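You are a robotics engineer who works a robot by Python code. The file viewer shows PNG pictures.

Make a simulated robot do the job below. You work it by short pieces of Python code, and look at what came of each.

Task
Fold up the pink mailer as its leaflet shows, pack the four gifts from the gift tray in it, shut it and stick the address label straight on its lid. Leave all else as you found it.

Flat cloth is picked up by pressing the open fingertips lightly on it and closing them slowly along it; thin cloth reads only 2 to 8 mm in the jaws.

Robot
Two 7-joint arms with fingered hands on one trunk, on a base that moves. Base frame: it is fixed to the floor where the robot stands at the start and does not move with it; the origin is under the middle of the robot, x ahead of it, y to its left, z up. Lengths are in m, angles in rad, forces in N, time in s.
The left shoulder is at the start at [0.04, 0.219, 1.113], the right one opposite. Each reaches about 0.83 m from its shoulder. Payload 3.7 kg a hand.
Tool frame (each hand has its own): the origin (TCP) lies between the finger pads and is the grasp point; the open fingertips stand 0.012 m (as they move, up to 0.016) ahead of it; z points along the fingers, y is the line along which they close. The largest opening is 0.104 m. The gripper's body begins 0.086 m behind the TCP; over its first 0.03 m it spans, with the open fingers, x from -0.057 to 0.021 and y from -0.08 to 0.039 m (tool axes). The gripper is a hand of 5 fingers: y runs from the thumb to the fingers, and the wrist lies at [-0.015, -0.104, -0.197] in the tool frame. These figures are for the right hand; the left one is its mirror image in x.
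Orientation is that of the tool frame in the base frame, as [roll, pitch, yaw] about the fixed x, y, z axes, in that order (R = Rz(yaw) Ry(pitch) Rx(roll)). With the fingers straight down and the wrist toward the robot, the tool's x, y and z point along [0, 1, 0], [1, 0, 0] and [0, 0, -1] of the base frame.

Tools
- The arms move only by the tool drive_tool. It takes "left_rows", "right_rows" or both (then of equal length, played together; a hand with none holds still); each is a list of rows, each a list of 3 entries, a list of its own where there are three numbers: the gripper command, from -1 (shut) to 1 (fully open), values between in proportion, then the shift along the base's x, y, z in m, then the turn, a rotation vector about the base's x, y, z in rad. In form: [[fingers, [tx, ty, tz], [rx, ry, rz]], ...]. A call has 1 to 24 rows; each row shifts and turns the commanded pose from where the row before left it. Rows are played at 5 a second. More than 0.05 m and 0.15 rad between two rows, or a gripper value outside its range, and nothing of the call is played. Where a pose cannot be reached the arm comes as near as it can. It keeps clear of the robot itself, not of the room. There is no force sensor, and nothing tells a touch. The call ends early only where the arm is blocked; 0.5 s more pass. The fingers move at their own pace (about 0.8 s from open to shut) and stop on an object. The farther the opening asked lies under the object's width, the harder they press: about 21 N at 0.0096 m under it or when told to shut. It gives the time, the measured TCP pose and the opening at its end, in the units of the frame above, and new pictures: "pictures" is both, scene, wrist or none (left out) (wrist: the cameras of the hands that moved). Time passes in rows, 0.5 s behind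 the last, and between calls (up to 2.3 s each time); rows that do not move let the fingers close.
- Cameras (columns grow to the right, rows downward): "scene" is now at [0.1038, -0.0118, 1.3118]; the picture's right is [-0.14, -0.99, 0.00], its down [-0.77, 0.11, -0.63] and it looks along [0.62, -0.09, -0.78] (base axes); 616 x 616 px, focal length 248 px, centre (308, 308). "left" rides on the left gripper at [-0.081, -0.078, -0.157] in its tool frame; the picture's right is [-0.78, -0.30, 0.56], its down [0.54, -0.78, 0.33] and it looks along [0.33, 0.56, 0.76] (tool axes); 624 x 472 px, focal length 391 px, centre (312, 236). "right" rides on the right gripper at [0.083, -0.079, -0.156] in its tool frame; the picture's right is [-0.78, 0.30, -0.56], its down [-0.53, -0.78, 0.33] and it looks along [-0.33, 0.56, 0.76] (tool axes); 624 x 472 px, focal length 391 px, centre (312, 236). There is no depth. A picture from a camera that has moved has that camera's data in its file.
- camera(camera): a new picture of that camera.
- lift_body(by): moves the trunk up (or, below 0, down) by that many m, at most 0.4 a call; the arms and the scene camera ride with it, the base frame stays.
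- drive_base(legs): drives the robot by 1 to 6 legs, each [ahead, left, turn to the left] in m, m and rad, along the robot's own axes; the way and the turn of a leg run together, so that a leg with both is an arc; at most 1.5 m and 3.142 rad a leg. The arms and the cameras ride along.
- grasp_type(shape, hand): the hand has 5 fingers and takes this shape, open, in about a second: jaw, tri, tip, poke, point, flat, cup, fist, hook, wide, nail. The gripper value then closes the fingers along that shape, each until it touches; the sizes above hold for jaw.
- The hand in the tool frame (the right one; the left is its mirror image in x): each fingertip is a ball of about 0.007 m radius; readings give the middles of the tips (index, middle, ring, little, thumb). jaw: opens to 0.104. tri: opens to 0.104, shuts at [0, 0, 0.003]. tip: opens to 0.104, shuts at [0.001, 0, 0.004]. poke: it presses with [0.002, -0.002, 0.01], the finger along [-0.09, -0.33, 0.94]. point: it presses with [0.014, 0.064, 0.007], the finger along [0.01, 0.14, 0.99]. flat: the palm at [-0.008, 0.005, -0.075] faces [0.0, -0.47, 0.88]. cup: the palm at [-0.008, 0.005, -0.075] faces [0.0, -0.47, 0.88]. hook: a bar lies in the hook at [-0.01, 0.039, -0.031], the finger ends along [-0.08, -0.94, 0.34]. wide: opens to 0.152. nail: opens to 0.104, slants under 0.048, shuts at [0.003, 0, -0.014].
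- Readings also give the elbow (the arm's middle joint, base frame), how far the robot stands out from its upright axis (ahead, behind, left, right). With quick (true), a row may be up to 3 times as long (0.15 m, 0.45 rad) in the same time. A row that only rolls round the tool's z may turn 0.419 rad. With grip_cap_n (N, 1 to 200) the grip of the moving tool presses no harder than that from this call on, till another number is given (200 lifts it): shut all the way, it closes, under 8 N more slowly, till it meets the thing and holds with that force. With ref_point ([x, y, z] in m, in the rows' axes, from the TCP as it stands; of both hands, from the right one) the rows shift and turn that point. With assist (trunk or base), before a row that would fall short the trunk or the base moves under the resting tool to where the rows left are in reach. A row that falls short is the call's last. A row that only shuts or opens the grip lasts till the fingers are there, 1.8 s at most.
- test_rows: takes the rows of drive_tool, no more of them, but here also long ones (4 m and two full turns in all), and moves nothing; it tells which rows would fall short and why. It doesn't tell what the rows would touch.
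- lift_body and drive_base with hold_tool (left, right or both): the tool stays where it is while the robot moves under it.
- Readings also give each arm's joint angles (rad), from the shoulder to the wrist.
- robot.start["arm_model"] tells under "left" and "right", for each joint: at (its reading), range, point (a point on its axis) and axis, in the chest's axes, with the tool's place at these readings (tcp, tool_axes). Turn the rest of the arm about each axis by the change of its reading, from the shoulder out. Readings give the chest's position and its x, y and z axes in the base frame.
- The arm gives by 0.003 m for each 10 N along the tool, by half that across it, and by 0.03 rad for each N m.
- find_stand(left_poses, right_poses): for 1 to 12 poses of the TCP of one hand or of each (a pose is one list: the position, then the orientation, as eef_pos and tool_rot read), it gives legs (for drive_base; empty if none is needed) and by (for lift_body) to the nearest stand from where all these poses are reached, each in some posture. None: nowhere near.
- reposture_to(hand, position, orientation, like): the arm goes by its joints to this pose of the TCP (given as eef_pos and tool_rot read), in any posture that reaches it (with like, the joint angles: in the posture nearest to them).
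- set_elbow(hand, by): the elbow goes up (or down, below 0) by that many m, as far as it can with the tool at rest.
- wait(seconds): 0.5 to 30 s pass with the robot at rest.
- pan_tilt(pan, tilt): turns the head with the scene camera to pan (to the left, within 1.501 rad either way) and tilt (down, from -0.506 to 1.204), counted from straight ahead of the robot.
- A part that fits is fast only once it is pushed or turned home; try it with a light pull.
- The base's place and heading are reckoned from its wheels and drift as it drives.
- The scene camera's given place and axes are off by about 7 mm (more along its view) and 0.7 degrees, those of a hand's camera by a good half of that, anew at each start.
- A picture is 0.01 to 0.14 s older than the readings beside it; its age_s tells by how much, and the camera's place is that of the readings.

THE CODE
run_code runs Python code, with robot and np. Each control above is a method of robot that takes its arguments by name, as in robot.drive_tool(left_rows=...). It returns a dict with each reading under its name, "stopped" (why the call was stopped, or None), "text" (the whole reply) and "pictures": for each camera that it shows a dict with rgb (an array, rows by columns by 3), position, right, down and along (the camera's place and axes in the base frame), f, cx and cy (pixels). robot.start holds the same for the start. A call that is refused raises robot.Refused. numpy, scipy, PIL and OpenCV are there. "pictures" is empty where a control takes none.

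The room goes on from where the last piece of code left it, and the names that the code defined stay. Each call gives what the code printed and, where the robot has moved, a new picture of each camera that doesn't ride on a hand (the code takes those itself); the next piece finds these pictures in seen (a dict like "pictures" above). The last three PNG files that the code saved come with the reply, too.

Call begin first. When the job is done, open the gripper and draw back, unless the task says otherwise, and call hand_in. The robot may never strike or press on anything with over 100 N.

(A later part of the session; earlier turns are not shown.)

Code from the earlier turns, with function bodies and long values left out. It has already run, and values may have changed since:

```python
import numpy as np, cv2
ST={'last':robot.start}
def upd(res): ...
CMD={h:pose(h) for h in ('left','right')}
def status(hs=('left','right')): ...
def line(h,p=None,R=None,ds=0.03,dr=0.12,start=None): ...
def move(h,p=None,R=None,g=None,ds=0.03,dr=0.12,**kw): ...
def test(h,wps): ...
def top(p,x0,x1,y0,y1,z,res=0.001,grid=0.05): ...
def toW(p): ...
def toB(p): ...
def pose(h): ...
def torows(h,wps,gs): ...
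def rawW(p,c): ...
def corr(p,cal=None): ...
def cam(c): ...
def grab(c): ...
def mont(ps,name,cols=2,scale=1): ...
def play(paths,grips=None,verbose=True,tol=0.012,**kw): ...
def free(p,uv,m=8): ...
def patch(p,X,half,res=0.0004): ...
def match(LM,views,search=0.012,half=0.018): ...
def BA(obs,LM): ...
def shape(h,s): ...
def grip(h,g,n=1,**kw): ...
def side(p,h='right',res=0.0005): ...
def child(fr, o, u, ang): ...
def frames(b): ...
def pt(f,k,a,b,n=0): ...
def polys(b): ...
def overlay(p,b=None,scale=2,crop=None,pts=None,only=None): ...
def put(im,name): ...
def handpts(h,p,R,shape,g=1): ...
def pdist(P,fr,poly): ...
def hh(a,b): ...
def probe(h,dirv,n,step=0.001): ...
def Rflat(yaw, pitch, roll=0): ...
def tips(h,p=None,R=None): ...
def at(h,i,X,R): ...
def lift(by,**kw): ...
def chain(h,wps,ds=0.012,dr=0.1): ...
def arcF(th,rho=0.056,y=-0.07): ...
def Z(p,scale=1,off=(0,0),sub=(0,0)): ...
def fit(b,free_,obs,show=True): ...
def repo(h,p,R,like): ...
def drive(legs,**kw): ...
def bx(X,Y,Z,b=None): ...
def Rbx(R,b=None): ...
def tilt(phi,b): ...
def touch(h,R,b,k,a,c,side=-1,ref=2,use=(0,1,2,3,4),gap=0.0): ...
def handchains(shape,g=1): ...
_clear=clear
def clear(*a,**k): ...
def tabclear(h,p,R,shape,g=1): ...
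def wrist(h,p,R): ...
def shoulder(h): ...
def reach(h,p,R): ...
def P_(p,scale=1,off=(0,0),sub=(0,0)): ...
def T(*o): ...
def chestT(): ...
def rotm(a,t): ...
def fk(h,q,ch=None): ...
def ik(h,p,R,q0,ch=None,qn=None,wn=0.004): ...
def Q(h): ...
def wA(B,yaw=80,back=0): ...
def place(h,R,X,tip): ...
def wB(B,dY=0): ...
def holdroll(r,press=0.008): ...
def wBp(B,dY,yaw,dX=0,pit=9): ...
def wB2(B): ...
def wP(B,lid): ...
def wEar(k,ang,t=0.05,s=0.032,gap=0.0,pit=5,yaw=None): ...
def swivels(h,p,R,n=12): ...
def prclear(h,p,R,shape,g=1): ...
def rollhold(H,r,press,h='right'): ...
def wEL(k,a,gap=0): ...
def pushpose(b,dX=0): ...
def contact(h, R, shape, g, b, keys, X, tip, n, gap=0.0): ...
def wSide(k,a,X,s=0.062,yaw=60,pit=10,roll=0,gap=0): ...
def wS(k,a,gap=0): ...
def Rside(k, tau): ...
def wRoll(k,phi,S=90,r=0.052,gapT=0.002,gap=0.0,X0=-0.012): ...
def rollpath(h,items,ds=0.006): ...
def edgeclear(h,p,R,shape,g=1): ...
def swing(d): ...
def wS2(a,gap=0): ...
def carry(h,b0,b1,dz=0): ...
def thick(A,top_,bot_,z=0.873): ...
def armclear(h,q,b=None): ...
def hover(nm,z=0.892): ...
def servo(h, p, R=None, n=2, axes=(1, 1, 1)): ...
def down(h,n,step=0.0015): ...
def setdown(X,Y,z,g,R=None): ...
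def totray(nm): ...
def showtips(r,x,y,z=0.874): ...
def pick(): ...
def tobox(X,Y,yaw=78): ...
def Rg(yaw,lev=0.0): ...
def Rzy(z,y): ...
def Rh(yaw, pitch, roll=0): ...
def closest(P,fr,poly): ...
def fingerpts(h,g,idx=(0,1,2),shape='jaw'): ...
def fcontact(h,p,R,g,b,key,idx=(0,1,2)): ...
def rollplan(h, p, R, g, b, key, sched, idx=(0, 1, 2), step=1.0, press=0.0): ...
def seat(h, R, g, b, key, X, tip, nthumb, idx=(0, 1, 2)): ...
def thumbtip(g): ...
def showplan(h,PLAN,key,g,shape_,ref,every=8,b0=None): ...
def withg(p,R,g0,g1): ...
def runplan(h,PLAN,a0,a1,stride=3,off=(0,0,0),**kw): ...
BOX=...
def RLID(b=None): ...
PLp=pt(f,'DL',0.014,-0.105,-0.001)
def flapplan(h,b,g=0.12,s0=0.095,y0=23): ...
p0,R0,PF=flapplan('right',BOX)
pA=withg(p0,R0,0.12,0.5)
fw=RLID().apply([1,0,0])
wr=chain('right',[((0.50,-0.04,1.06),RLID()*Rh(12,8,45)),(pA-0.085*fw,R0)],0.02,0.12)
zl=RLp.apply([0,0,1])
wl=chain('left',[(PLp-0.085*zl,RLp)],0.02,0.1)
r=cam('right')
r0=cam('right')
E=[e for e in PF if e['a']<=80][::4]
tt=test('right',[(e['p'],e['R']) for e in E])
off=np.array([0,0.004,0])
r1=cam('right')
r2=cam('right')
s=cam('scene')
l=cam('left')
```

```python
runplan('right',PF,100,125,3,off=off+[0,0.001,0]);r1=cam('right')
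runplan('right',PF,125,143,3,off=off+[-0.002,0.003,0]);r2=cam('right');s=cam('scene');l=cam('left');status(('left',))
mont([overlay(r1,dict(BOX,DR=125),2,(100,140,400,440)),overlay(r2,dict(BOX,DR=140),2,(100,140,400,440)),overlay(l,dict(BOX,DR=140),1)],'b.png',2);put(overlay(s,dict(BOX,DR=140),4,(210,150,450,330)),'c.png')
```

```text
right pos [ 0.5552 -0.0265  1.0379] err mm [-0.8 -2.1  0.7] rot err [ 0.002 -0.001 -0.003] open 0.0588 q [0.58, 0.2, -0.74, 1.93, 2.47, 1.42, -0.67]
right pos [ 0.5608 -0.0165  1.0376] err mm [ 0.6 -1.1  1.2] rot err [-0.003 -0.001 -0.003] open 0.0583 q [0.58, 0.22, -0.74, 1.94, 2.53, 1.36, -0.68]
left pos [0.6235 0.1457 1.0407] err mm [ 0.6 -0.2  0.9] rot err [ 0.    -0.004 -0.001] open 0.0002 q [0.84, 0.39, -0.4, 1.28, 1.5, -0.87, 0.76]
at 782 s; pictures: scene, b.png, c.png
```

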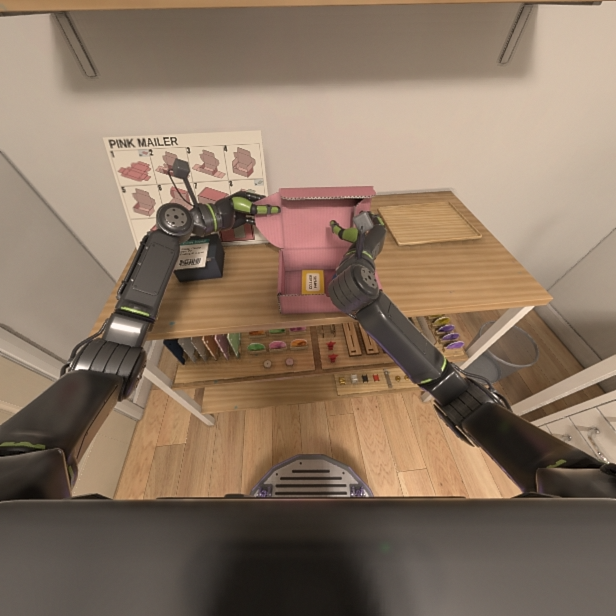

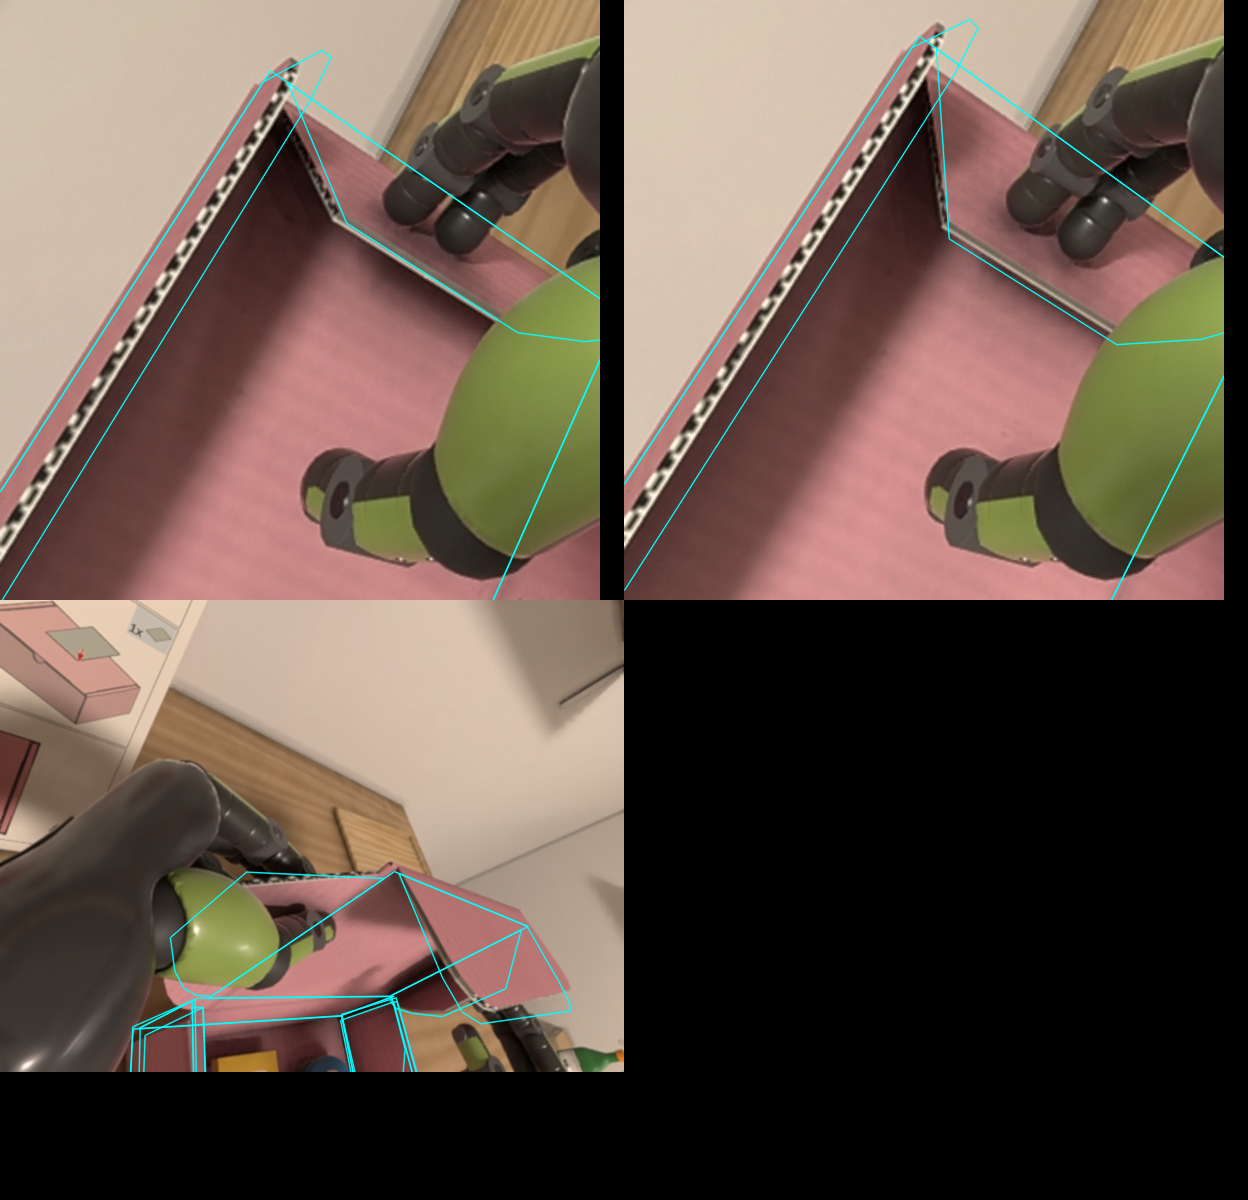

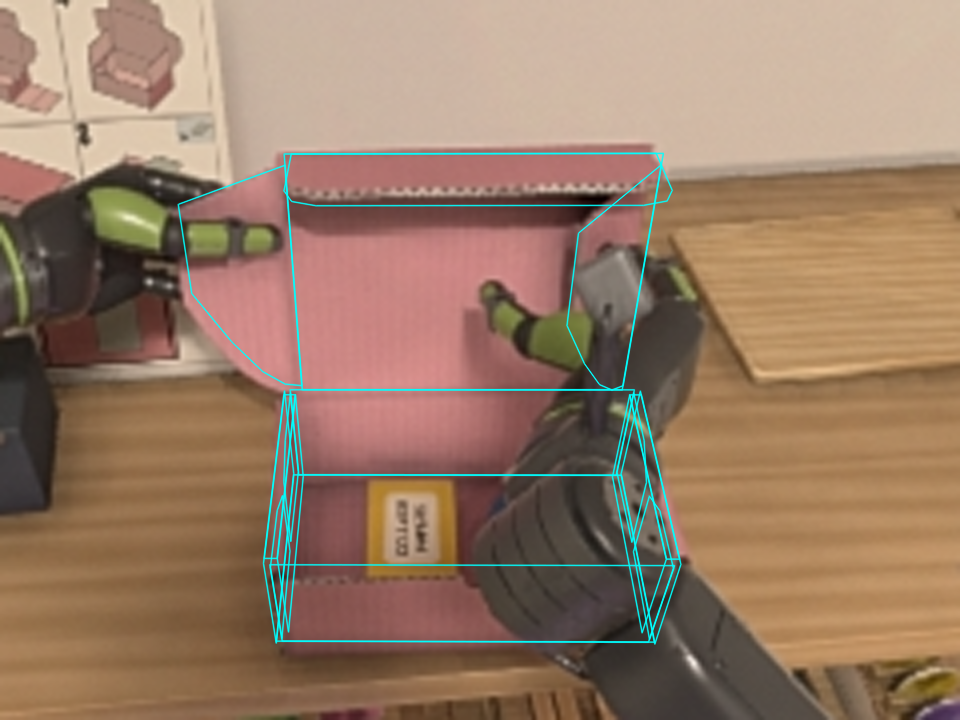

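```python
move('right',CMD['right'][0]+[0.001,0.006,0],ds=0.003);upd(robot.wait(seconds=1.5));r1=cam('right')
E=[e for e in PF if 78<=e['a']<=143][::-1][::5]
play({'right':[(e['p']+off*(1+(e['a']-78)/40)+e['n']*0.001,e['R']) for e in E]})
move('right',CMD['right'][0]+[-0.045,-0.008,0],ds=0.012)
upd(robot.wait(seconds=1));r2=cam('right');s=cam('scene');l=cam('left')
put(overlay(r2,None,2),'a.png');put(overlay(s,None,5,(240,160,420,330)),'c.png');put(overlay(r1,None,2,(100,140,400,440)),'b.png')
```

```text
right pos [ 0.5621 -0.013   1.0368] err mm [ 0.9 -3.6  0.4] rot err [-0.003 -0.001 -0.003] open 0.058 q [0.59, 0.21, -0.74, 1.92, 2.52, 1.36, -0.68]
right pos [ 0.5611 -0.0584  1.0364] err mm [ 0.7 -1.6  0.1] rot err [ 0.001  0.004 -0.003] open 0.0582 q [0.66, 0.04, -0.77, 1.68, 2.16, 1.7, -0.62]
right pos [ 0.5167 -0.066   1.0361] err mm [ 1.3 -1.2 -0.2] rot err [-0.001  0.001 -0.002] open 0.0582 q [0.58, 0.09, -0.8, 1.87, 2.13, 1.77, -0.67]
at 791 s; pictures: scene, a.png, c.png, b.png
```

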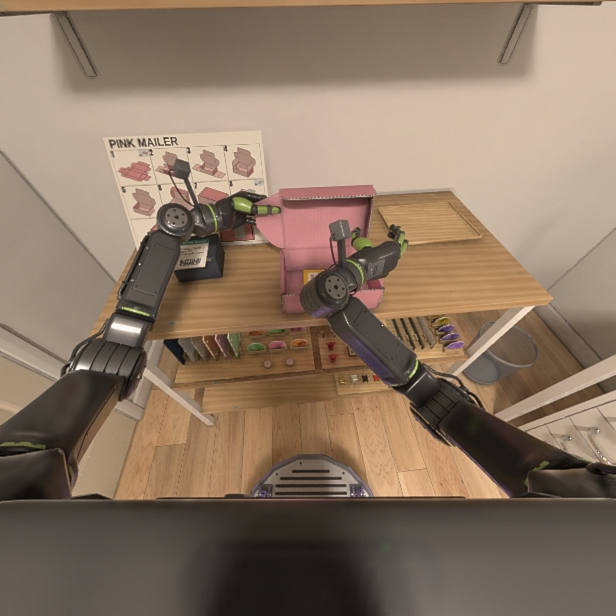

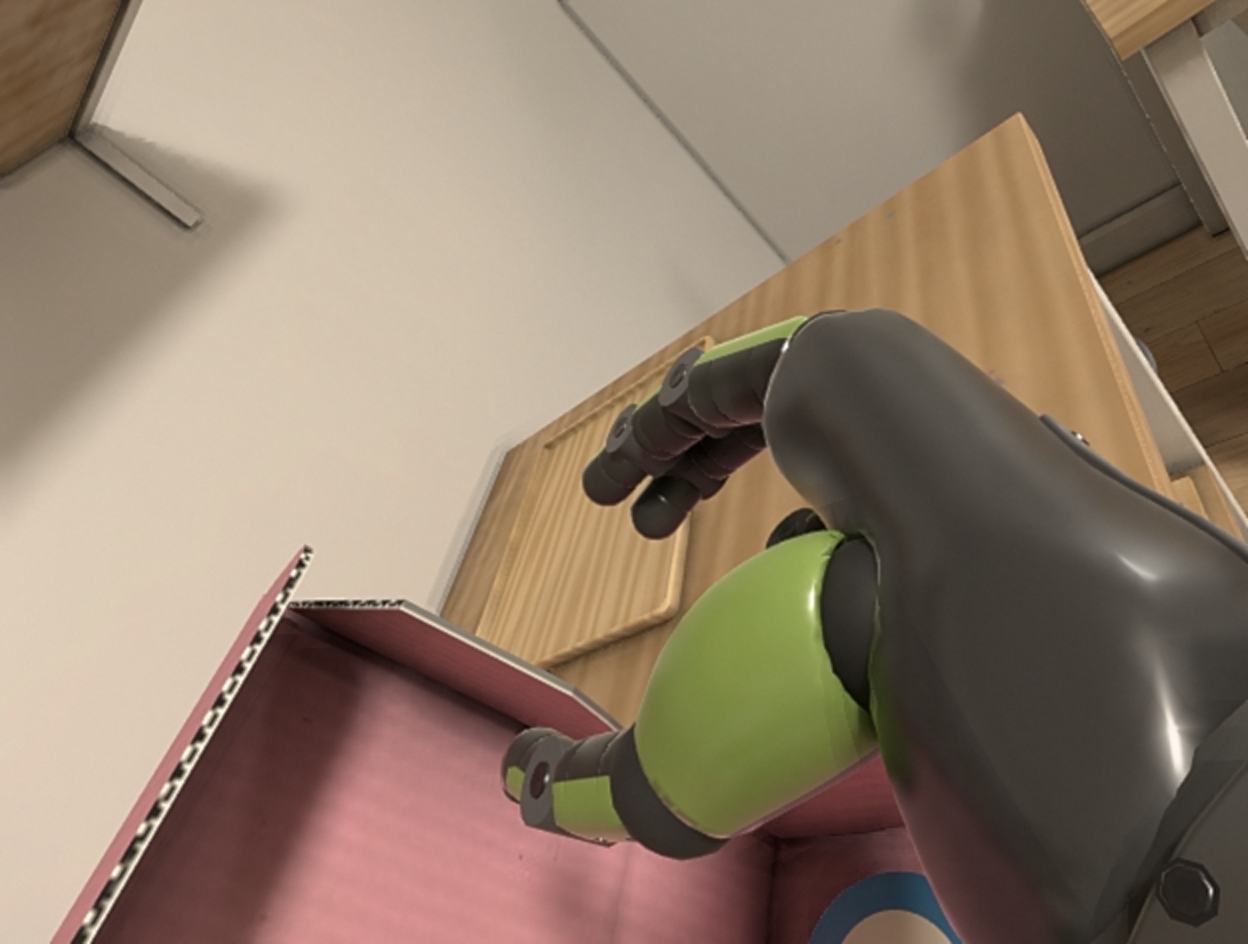

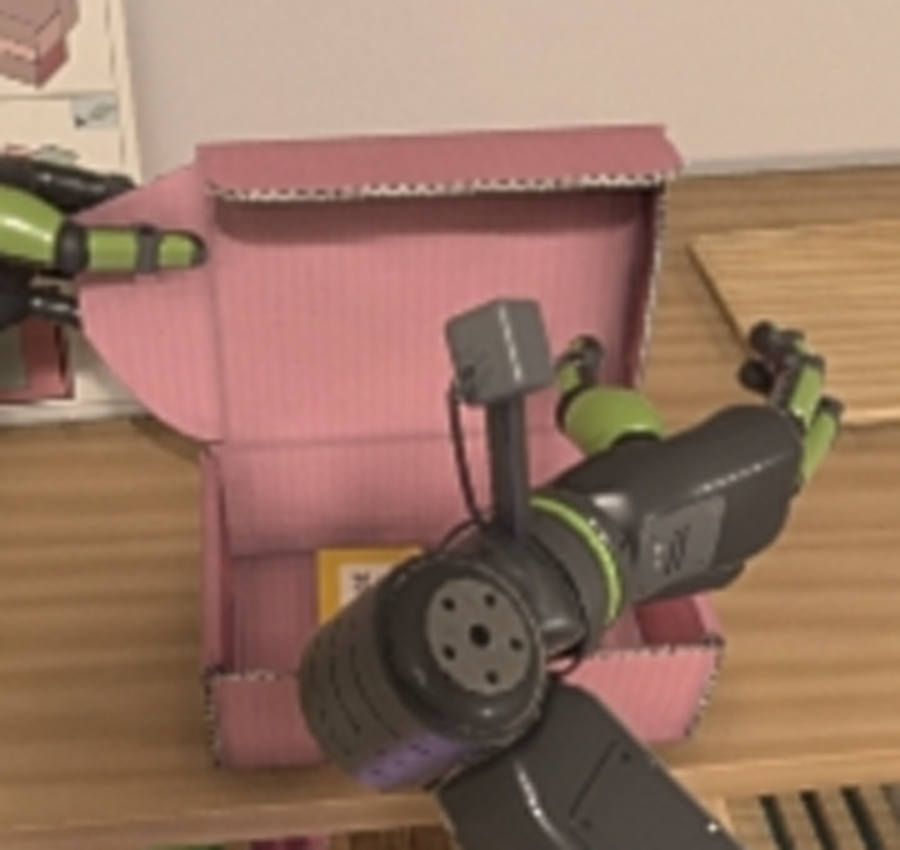

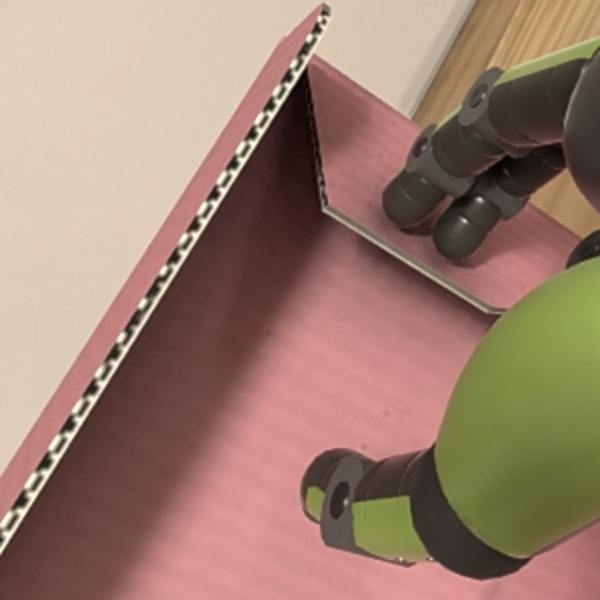

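```python
z=Z(s,5,(240,160));zr=Z(r2,2)
obs=[z('F',.073,-.114,214,675),z('F',.073,.114,717,643),z('F',0,-.114,219,768),z('F',0,.114,690,735),z('lid',.148,.106,197,150),z('lid',.148,-.106,664,129),z('lid',0,.106,222,440),z('tuck',.0665,.084,240,192),z('tuck',.0665,-.084,645,180),zr('DR',.064,.12,402,605),zr('DR',.064,.066,570,689),zr('base',.076,-.108,776,838),zr('lid',.148,-.106,275,590)]
BOX=fit(dict(BOX,DR=95),['x','y','yaw','lid','tuck','DR','F'],obs)
put(overlay(r2,BOX,2),'a.png');put(overlay(s,BOX,5,(240,160,420,330)),'c.png');put(overlay(l,BOX,2),'b.png')
```

```text
{'x': 0.5204, 'y': 0.0252, 'yaw': 0.1, 'lid': -8.9, 'tuck': 91.8, 'DR': 104.4, 'F': 87.2} res [0.6 0.6 1.8 1.8 1.8 1.3 2.  3.  3.  1.3 2.5 1.7 1.4]
at 791 s; pictures: a.png, c.png, b.png
```

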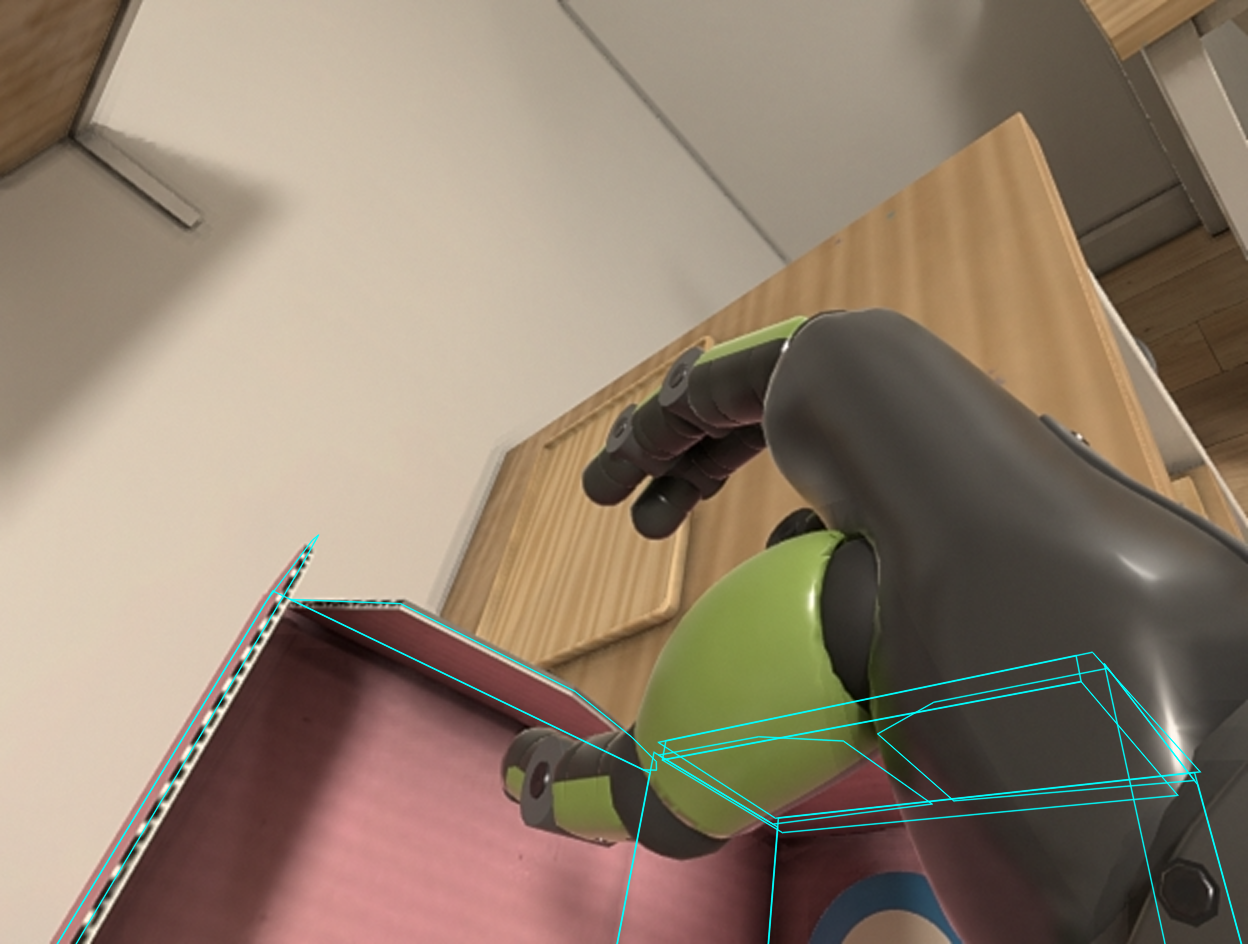

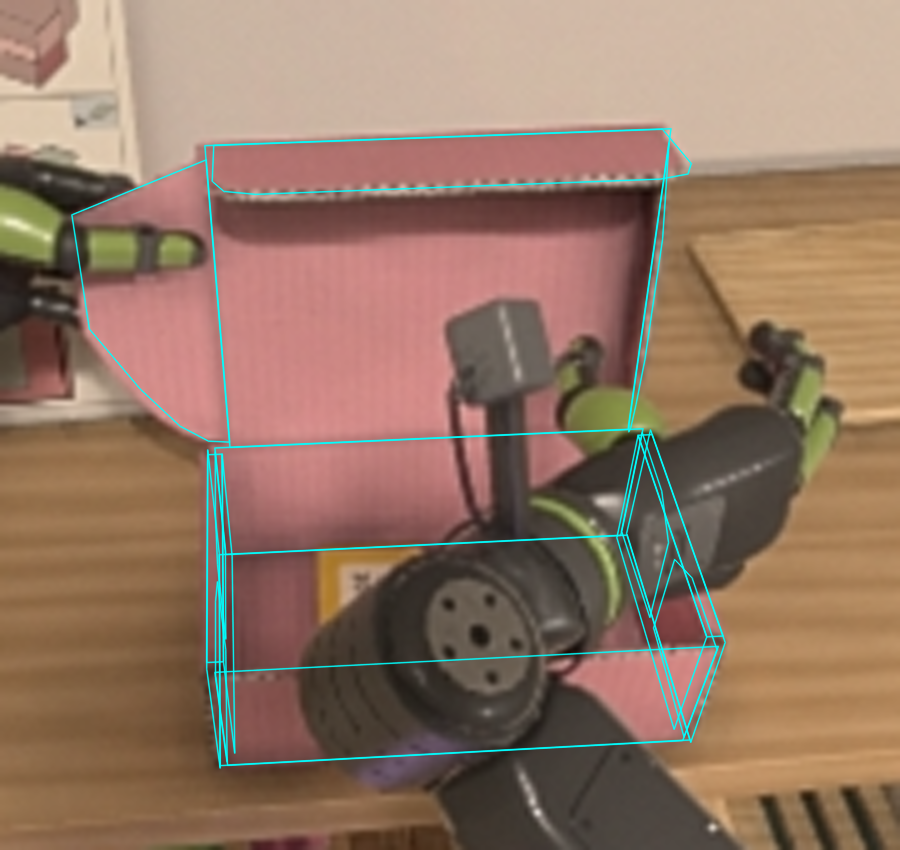

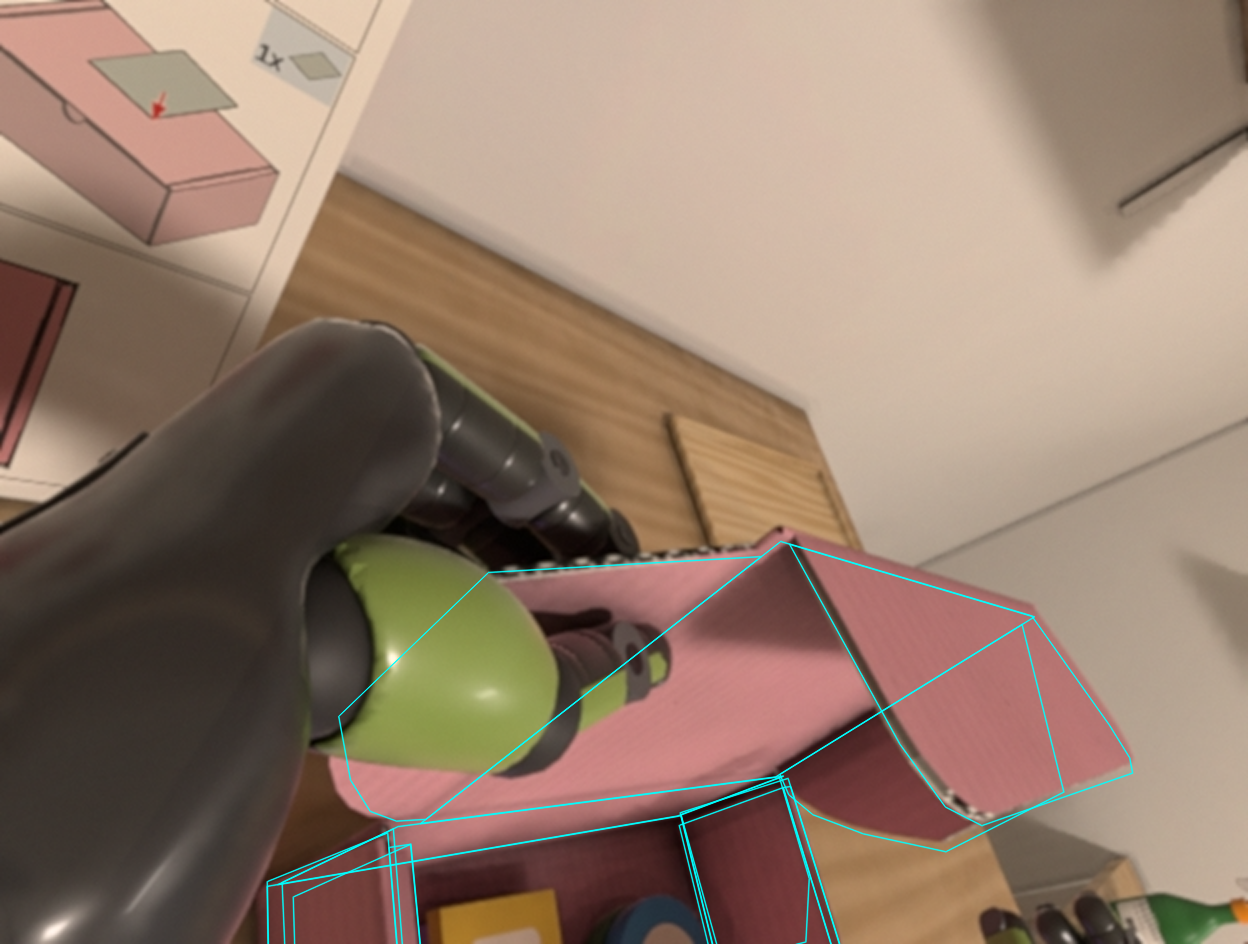

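```python
grip('left',-0.2,2)
move('left',CMD['left'][0]-0.09*zl,ds=0.015)
wr=chain('right',[((0.48,-0.13,1.04),Rh(30,5,90)),((0.55,-0.20,1.045),Rh(85,5,90))],0.02,0.12)
print([clear('right',p,R,'tri',0.12,BOX,0.015) for p,R in wr[::2]],[reach('right',*x) for x in wr[::2]])
t=test('right',wr)
wl=chain('left',[((0.55,0.235,1.055),Rh(-55,5,-90))],0.02,0.12)
print([clear('left',p,R,'jaw',-0.2,BOX,0.015) for p,R in wl],min(prclear('left',p,R,'jaw',0.1) for p,R in wl))
if 'every row' in t['text']:
    play({'right':wr,'left':wl})
    drive([[0.03,-0.135,0.061]],hold_tool='both');status()
    shape('left','tri')
    l=cam('left');r=cam('right');s=cam('scene')
    put(overlay(l,BOX,2),'a.png');put(overlay(r,BOX,2),'b.png');put(overlay(s,BOX,5,(190,160,370,330)),'c.png')
```

```text
grip -0.2 0.0413 [[-0.0058, 0.0284, 0.0039], [0.0102, 0.028, 0.0029], [0.027, 0.028, -0.0002], [0.0418, 0.0307, -0.0118], [0.0007, -0.0296, 0.0035]]
left pos [0.6296 0.2335 1.0507] err mm [ 1.9 -1.4 -1.9] rot err [ 0.003 -0.001 -0.004] open 0.0413 q [0.86, 0.49, -0.29, 1.18, 1.64, -1.02, 0.62]
[{}, {}, {}, {}, {}, {}, {}] [0.368, 0.32, 0.292, 0.303, 0.352, 0.416, 0.489]
every row is in reach
right fingertips at the last pose, as now bent (base frame): [[0.717, -0.449, 1.053], [0.717, -0.45, 1.037], [0.677, -0.512, 1.025], [0.676, -0.519, 1.013], [0.644, -0.453, 1.045]]
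[{}, {}, {}, {}, {}, {}] 57.1
right pos [ 0.5523 -0.2014  1.0453] err mm [ 2.3 -1.4  0.3] rot err [ 0.001  0.002 -0.   ] open 0.0581 q [0.83, 0.93, -0.68, 1.2, 2.5, -0.85, 0.11]
left pos [0.5519 0.2335 1.0544] err mm [ 1.9 -1.5 -0.6] rot err [0.001 0.001 0.003] open 0.0413 q [0.31, 0.37, -0.14, 2.08, 0.33, -0.79, 1.67]
base [-0.0068 -0.0287  0.    ] -0.006 None [0.623, 0.348, 0.512, 0.558]
left pos [0.5502 0.2371 1.0544] err mm [0. 0. 0.] rot err [0. 0. 0.] open 0.0413 q [0.19, 0.75, -0.0, 2.0, 0.81, -0.56, 1.56]
right pos [ 0.5516 -0.1993  1.0475] err mm [0. 0. 0.] rot err [0. 0. 0.] open 0.0581 q [0.73, 1.02, -0.78, 1.7, 2.36, -0.38, 0.34]
tri 0.0974 [[-0.0078, 0.0585, 0.0022], [0.0092, 0.0581, 0.0037], [0.0252, -0.0067, -0.0522], [0.0368, -0.0095, -0.0583], [-0.0001, -0.0593, 0.0022]] [0.5504 0.2368 1.0544]
at 803 s; pictures: scene, a.png, b.png, c.png
```

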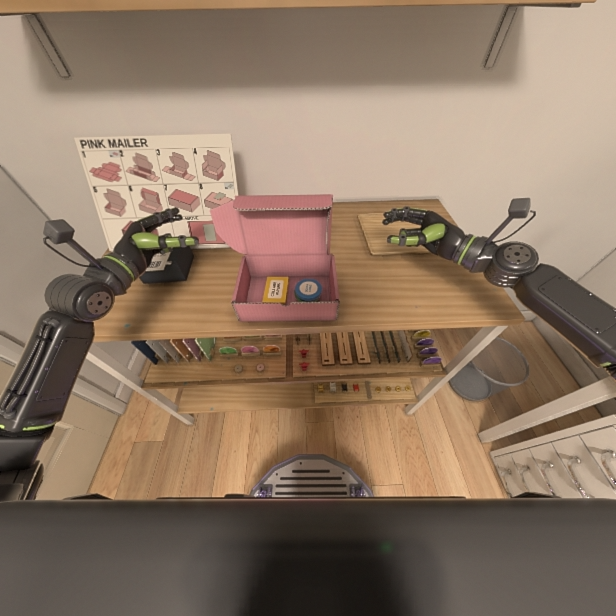

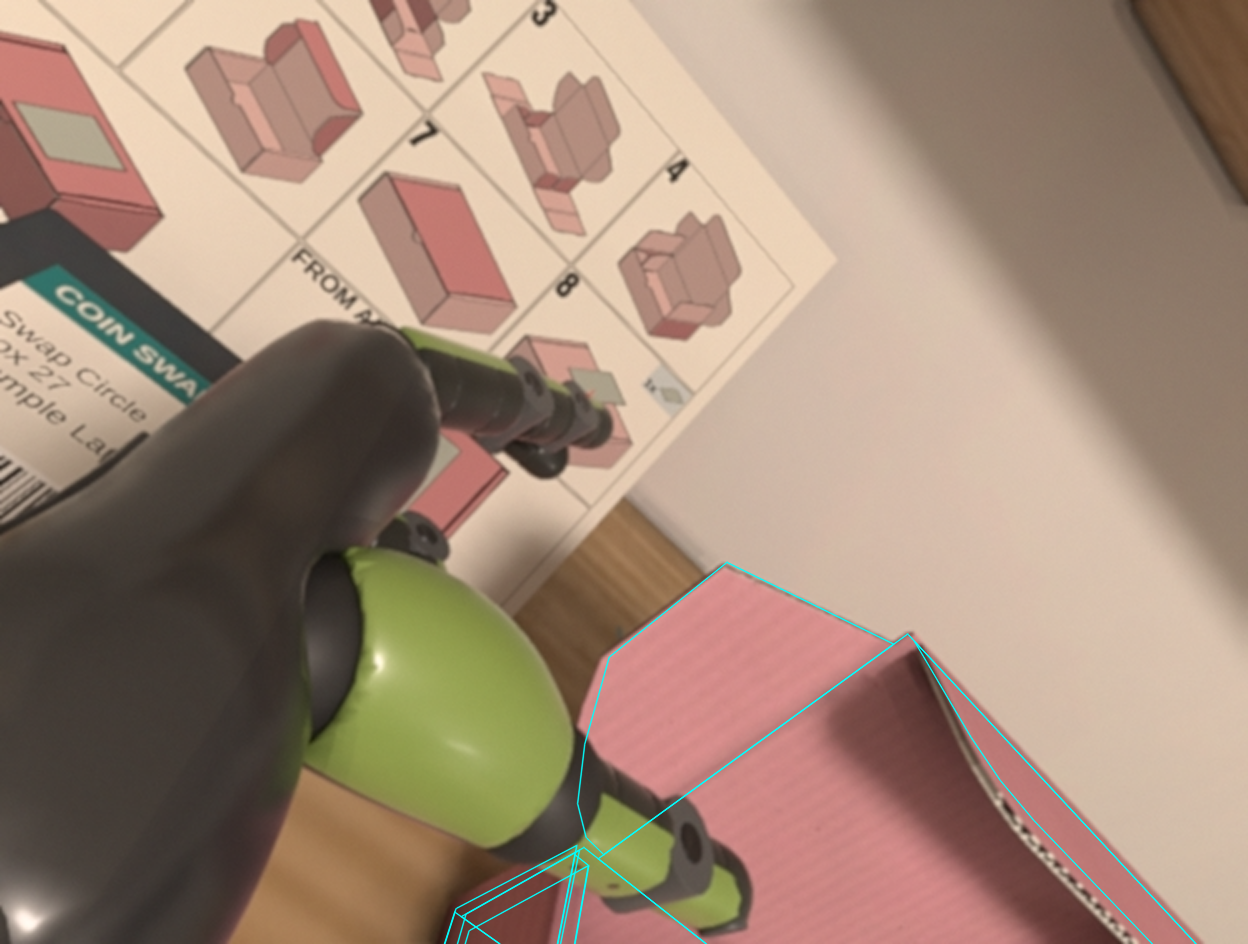

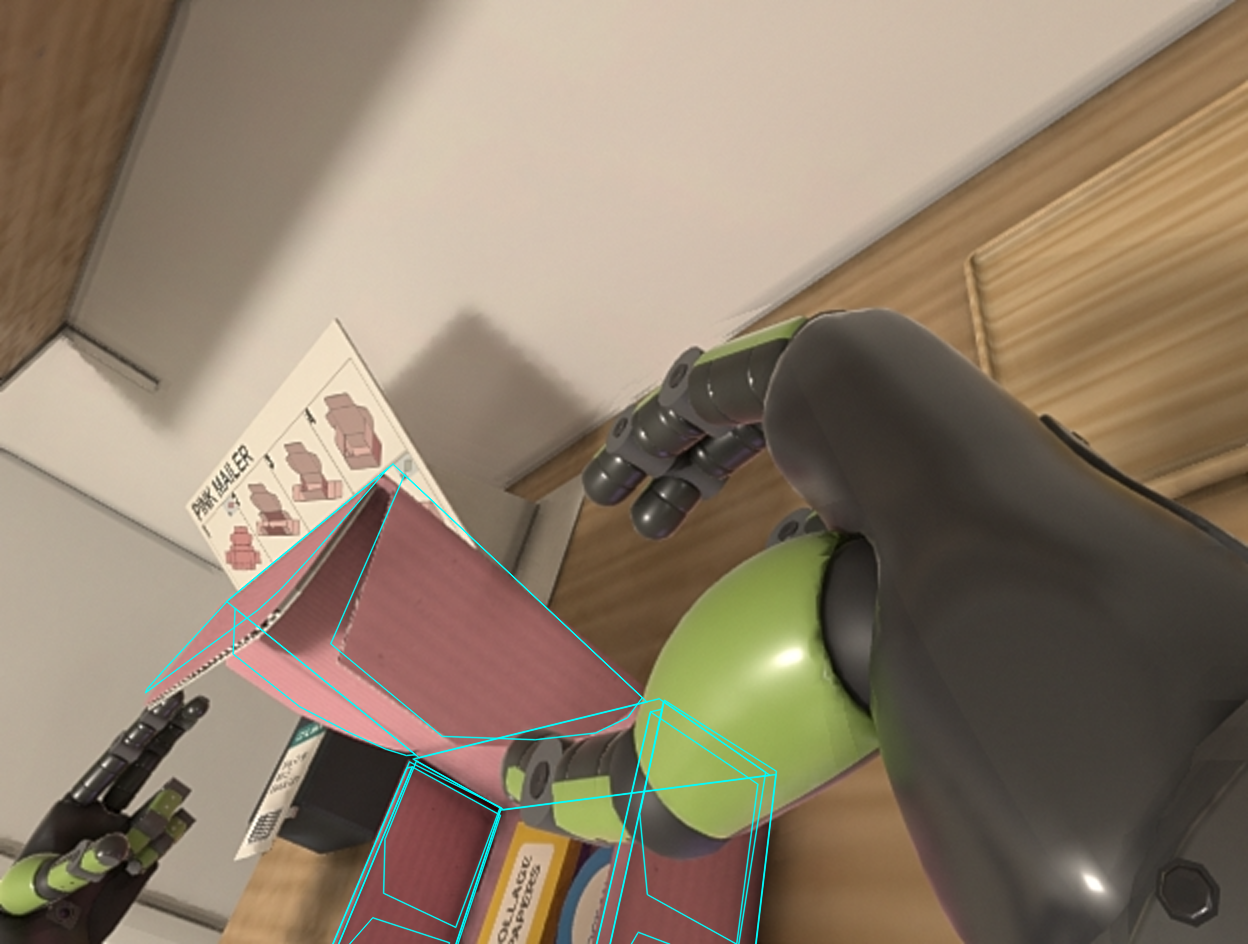

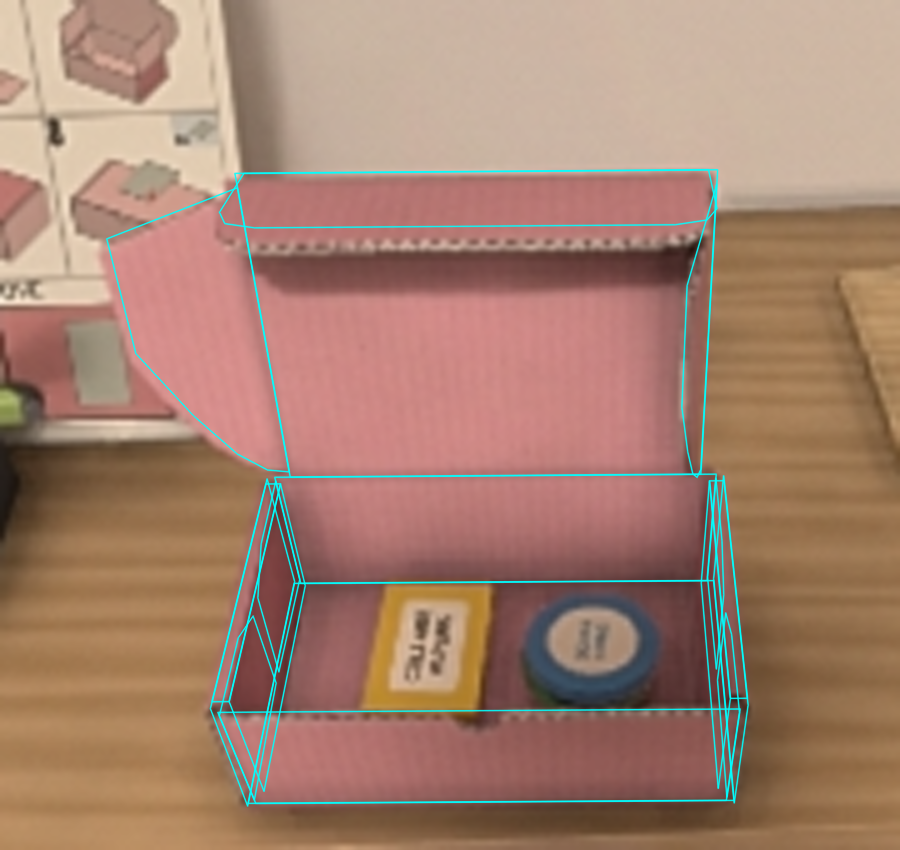

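```python
z=Z(s,5,(190,160));zr=Z(r,2);zl_=Z(l,2)
obs=[z('F',.073,-.114,215,716),z('F',.073,.114,738,713),z('F',0,-.114,250,803),z('F',0,.114,730,802),z('lid',.148,.106,229,180),z('lid',.148,-.106,712,174),z('tuck',.0665,.084,248,247),z('tuck',.0665,-.084,670,244),z('DL',.064,-.12,102,247),
zr('DR',.064,.12,338,660),zr('DR',.064,.066,445,746),zr('lid',.148,-.106,388,477),zr('tuck',.0665,.084,152,705),zr('base',.076,.108,500,812),zl_('DL',.064,-.12,726,567),zl_('lid',.148,.106,912,636),zl_('DL',.064,-.066,608,658)]
BOX=fit(BOX,['x','y','yaw','lid','tuck','DR','DL'],obs)
f=frames(BOX)
gC=-0.72;RC=RLID()*Rh(112,5,90)
corner=pt(f,'lid',0.095,-0.106,0)
def cradle(b,gC,RC,s0=0.095):
    f=frames(b);corner=pt(f,'lid',s0,-0.106,0);zt=RC.apply([0,0,1]);yt=RC.apply([0,1,0])
    def d(x):
        p=corner+x[0]*zt+x[1]*yt;c=_clear('right',p,RC,'tri',gC,b,0.2);return [c['lid']-0.0,c['DR']-0.0]
    best=min(((abs(np.array(d((a,c)))).sum(),a,c) for a in np.arange(-0.016,0.006,0.001) for c in np.arange(-0.01,0.0101,0.001)))
    print(best);return corner+best[1]*zt+best[2]*yt
PC=cradle(BOX,gC,RC)
tp=PC+RC.apply([[0,-0.0148,0.003],[0.008,0.0148,0.004]]);print([np.round([(t-corner)@-f['lid'][2],(t-corner)@f['lid'][3]],4) for t in tp])
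print(PC,reach('right',PC,RC),np.round(ik('right',PC,RC,Q('right'))[0],2),clear('right',PC,RC,'tri',gC,BOX,0.02))
p0,R0,PF=flapplan('left',BOX)
showplan('left',PF,'DL',0.12,'tri',PC,15)
print(min(hh(('left',e['p'],e['R'],'tri',0.12),('right',PC,RC,'tri',gC)) for e in PF[::5]))
```

```text
{'x': 0.5185, 'y': 0.0265, 'yaw': -0.2, 'lid': -8.0, 'tuck': 96.5, 'DR': 97.4, 'DL': -0.5} res [0.6 0.4 0.5 1.5 0.9 0.8 1.  0.5 1.1 4.6 0.9 2.5 0.8 3.4 0.8 1.9 1.1]
(np.float64(0.2), np.float64(-0.011999999999999997), np.float64(-0.009000000000000001))
[array([0.0172, 0.0187]), array([ 0.0046, -0.0081])]
[ 0.61035288 -0.09420457  1.03113646] 0.572 [ 1.11  0.46 -0.91  0.86  2.39 -1.08  0.23] {'lid': 0.0, 'DR': 0.2}
thumb c 0.09510349231866365 w 0.007526934293350687
14 [0.611 0.156 1.03 ] a [ 0.064 -0.102] L [-0.007  0.045 -0.017] cone 20 {'lid': -0.0, 'DL': 0.1} [ 0.44  0.01 -0.36  1.87 -0.79 -1.22  2.19] 0.0
29 [0.604 0.154 1.031] a [ 0.064 -0.102] L [-0.007  0.045 -0.017] cone 10 {'lid': -0.8, 'DL': 0.1} [ 0.49 -0.09 -0.42  1.75 -1.08 -1.38  2.31] 0.0
44 [0.598 0.149 1.032] a [ 0.064 -0.102] L [-0.007  0.045 -0.017] cone 1 {'lid': -2.6, 'DL': 0.1} [ 0.57 -0.17 -0.47  1.56 -1.3  -1.56  2.42] 0.0
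59 [0.586 0.136 1.035] a [ 0.064 -0.102] L [-0.007  0.045 -0.017] cone 3 {'lid': 9.8, 'DL': 0.0} [ 0.55 -0.18 -0.49  1.61 -1.3  -1.57  2.4 ] 0.0
74 [0.575 0.117 1.037] a [ 0.044 -0.101] L [-0.006  0.036  0.004] cone 25 {'DL': 0.0} [ 0.48 -0.16 -0.53  1.75 -1.21 -1.5   2.33] 0.0
89 [0.568 0.107 1.038] a [ 0.041 -0.101] L [-0.006  0.036  0.004] cone 10 {'DL': 0.0} [ 0.43 -0.1  -0.53  1.89 -1.06 -1.42  2.25] 0.0
104 [0.565 0.098 1.038] a [ 0.039 -0.101] L [-0.006  0.036  0.004] cone 5 {'DL': 0.0} [ 0.39 -0.05 -0.52  1.99 -0.9  -1.36  2.2 ] 0.0
119 [0.565 0.09  1.038] a [ 0.036 -0.101] L [-0.006  0.036  0.004] cone 21 {'DL': 0.0} [ 0.38 -0.01 -0.5   2.03 -0.78 -1.3   2.17] 0.0
134 [0.568 0.084 1.038] a [ 0.034 -0.101] L [-0.006  0.036  0.004] cone 38 {'DL': 0.0} [ 0.38  0.02 -0.48  2.05 -0.68 -1.26  2.15] 0.0
149 [0.572 0.08  1.037] a [ 0.031 -0.101] L [-0.006  0.036  0.004] cone 55 {'DL': -0.0} [ 0.39  0.05 -0.47  2.04 -0.6  -1.22  2.13] 0.0
160 [0.576 0.078 1.036] a [ 0.03  -0.101] L [-0.006  0.036  0.004] cone 68 {'lid': 11.6, 'DL': 0.0} [ 0.39  0.07 -0.46  2.04 -0.53 -1.19  2.12] 0.0
129.4
at 803 s; pictures: none, as the robot has not moved
```

```python
Xth=pt(f,'DR',0.0173,0.095,-0.0095)
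PC,_=place('right',RC,Xth,(0,-0.0148,0.003))
tp=PC+RC.apply([[0,-0.0148,0.003],[0.008,0.0148,0.004]]);print([np.round([(t-corner)@-f['lid'][2],(t-corner)@f['lid'][3]],4) for t in tp],clear('right',PC,RC,'tri',gC,BOX,0.02),reach('right',PC,RC))
p0,R0,PF=flapplan('left',BOX,y0=20)
showplan('left',PF,'DL',0.12,'tri',PC,15)
pA=withg(p0,R0,0.12,0.5);fw=RLID().apply([1,0,0]);zc=RC.apply([0,0,1])
wl=chain('left',[((0.52,0.19,1.05),Rh(-35,5,-90)),(pA-0.06*fw,R0)],0.02,0.1)
wr=chain('right',[(PC-0.03*zc+[0,-0.02,0],RC)],0.02,0.1)
print([clear('left',p,R,'tri',0.5,BOX,0.015) for p,R in wl],min(prclear('left',p,R,'tri',0.5) for p,R in wl))
print([clear('right',p,R,'tri',0,BOX,0.015) for p,R in wr])
t1=test('left',wl+line('left',pA,R0,0.02,0.1,start=wl[-1])+[(e['p'],e['R']) for e in PF[::12]]);t2=test('right',wr+[(PC,RC)])
```

```text
[array([0.0072, 0.0184]), array([-0.0055, -0.0084])] {'lid': -2.3, 'DR': -0.5} 0.571
thumb c 0.09663684128999286 w 0.007512675856796637
14 [0.609 0.158 1.03 ] a [ 0.064 -0.102] L [-0.007  0.045 -0.013] cone 14 {'lid': 0.4, 'DL': 0.2} [ 0.46  0.02 -0.4   1.85 -0.84 -1.28  2.24] 0.0
29 [0.601 0.155 1.032] a [ 0.064 -0.102] L [-0.007  0.045 -0.013] cone 4 {'lid': -0.1, 'DL': 0.2} [ 0.52 -0.08 -0.46  1.72 -1.11 -1.45  2.35] 0.0
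44 [0.595 0.15  1.033] a [ 0.064 -0.102] L [-0.007  0.045 -0.013] cone 6 {'lid': -1.6, 'DL': 0.1} [ 0.6  -0.17 -0.5   1.51 -1.31 -1.63  2.45] 0.0
59 [0.582 0.135 1.035] a [ 0.064 -0.102] L [-0.007  0.045 -0.012] cone 5 {'lid': 13.6, 'DL': 0.1} [ 0.56 -0.16 -0.53  1.61 -1.28 -1.61  2.4 ] 0.0
74 [0.571 0.119 1.037] a [ 0.049 -0.101] L [-0.006  0.036  0.004] cone 26 {'DL': -0.0} [ 0.49 -0.13 -0.56  1.77 -1.18 -1.54  2.33] 0.0
89 [0.564 0.107 1.039] a [ 0.046 -0.084] L [0.011 0.036 0.004] cone 12 {'DL': 0.0} [ 0.44 -0.07 -0.56  1.91 -1.04 -1.46  2.27] 0.0
104 [0.561 0.097 1.039] a [ 0.043 -0.084] L [0.011 0.036 0.004] cone 5 {'DL': -0.0} [ 0.4  -0.02 -0.55  2.   -0.89 -1.39  2.22] 0.0
119 [0.561 0.088 1.039] a [ 0.04  -0.101] L [-0.006  0.036  0.004] cone 20 {'DL': 0.0} [ 0.39  0.02 -0.53  2.04 -0.77 -1.34  2.19] 0.0
134 [0.565 0.081 1.038] a [ 0.038 -0.101] L [-0.006  0.036  0.004] cone 37 {'DL': -0.0} [ 0.39  0.05 -0.52  2.05 -0.68 -1.29  2.17] 0.0
149 [0.57  0.076 1.037] a [ 0.036 -0.101] L [-0.006  0.036  0.004] cone 54 {'DL': 0.0} [ 0.4   0.07 -0.5   2.05 -0.6  -1.25  2.16] 0.0
160 [0.575 0.074 1.037] a [ 0.034 -0.101] L [-0.006  0.036  0.004] cone 67 {'lid': 13.1, 'DL': 0.0} [ 0.41  0.09 -0.49  2.04 -0.53 -1.21  2.16] 0.0
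[{}, {}, {}, {}, {}, {}, {}] 61.4
[{}, {}, {}, {}, {}]
every row is in reach
left fingertips at the last pose, as now bent (base frame): [[0.693, -0.126, 1.04], [0.691, -0.125, 1.023], [0.615, -0.168, 1.021], [0.605, -0.167, 1.011], [0.652, -0.235, 1.042]]
every row is in reach
right fingertips at the last pose, as now bent (base frame): [[0.756, -0.31, 1.031], [0.753, -0.312, 1.015], [0.743, -0.386, 1.006], [0.744, -0.393, 0.995], [0.692, -0.347, 1.035]]
at 803 s; pictures: scene
```

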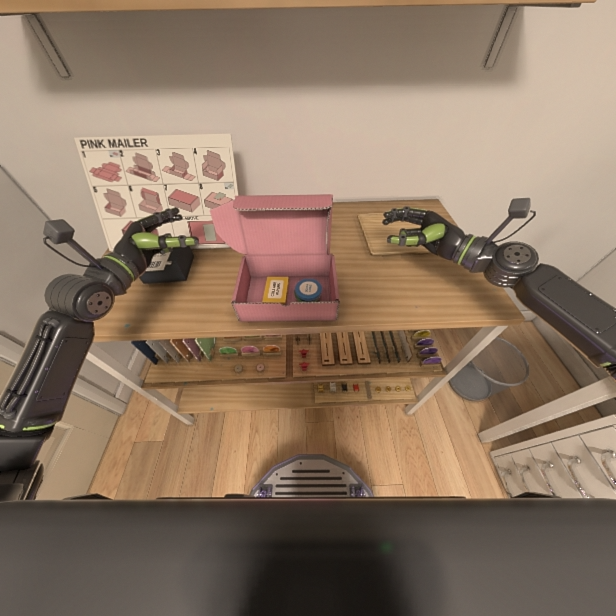

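```python
PC=PC+[0.002,0,0]
play({'left':wl,'right':wr},{'left':0.5,'right':gC})
print(ST['last']['right_fingertips'])
play({'left':line('left',pA-0.004*fw,R0,0.01),'right':line('right',PC+[0.003,-0.004,0],RC,0.008)})
servo('right',PC);servo('left',pA-0.002*fw)
l=cam('left');r=cam('right');s=cam('scene')
put(overlay(l,BOX,2,pts=tips('right')[[0,1,4]]),'a.png');put(overlay(r,BOX,2),'b.png');put(overlay(s,BOX,5,(190,160,370,330)),'c.png')
```

```text
left pos [0.5606 0.1651 1.0392] err mm [-0.6 -2.7  0.1] rot err [ 0.005  0.    -0.002] open 0.0782 q [0.3, 0.08, -0.26, 2.16, -0.52, -1.19, 2.0]
right pos [ 0.6221 -0.1323  1.0283] err mm [ 0.1 -0.4 -2.6] rot err [0.003 0.002 0.   ] open 0.0151 q [1.14, 0.46, -0.87, 0.71, 2.4, -1.21, 0.17]
[[0.009, 0.0136, 0.0036], [-0.0084, 0.0138, 0.0034], [-0.025, -0.0075, -0.0554], [-0.036, -0.0079, -0.0612], [-0.0006, -0.0143, 0.0028]]
left pos [0.6168 0.165  1.0287] err mm [ 0.6 -2.6 -0.4] rot err [ 0.002 -0.001 -0.001] open 0.0782 q [0.46, 0.23, -0.38, 1.94, -0.48, -1.17, 2.22]
right pos [ 0.6148 -0.0914  1.0285] err mm [-0.8 -3.2 -1.8] rot err [0.003 0.002 0.   ] open 0.0151 q [1.11, 0.44, -0.89, 0.85, 2.38, -1.08, 0.23]
servo [ 0.6133 -0.0845  1.031 ] cmd [ 0.6143 -0.0823  1.0323]
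servo [0.6181 0.1681 1.0295] cmd [0.6179 0.1705 1.029 ]
at 809 s; pictures: scene, a.png, b.png, c.png
```

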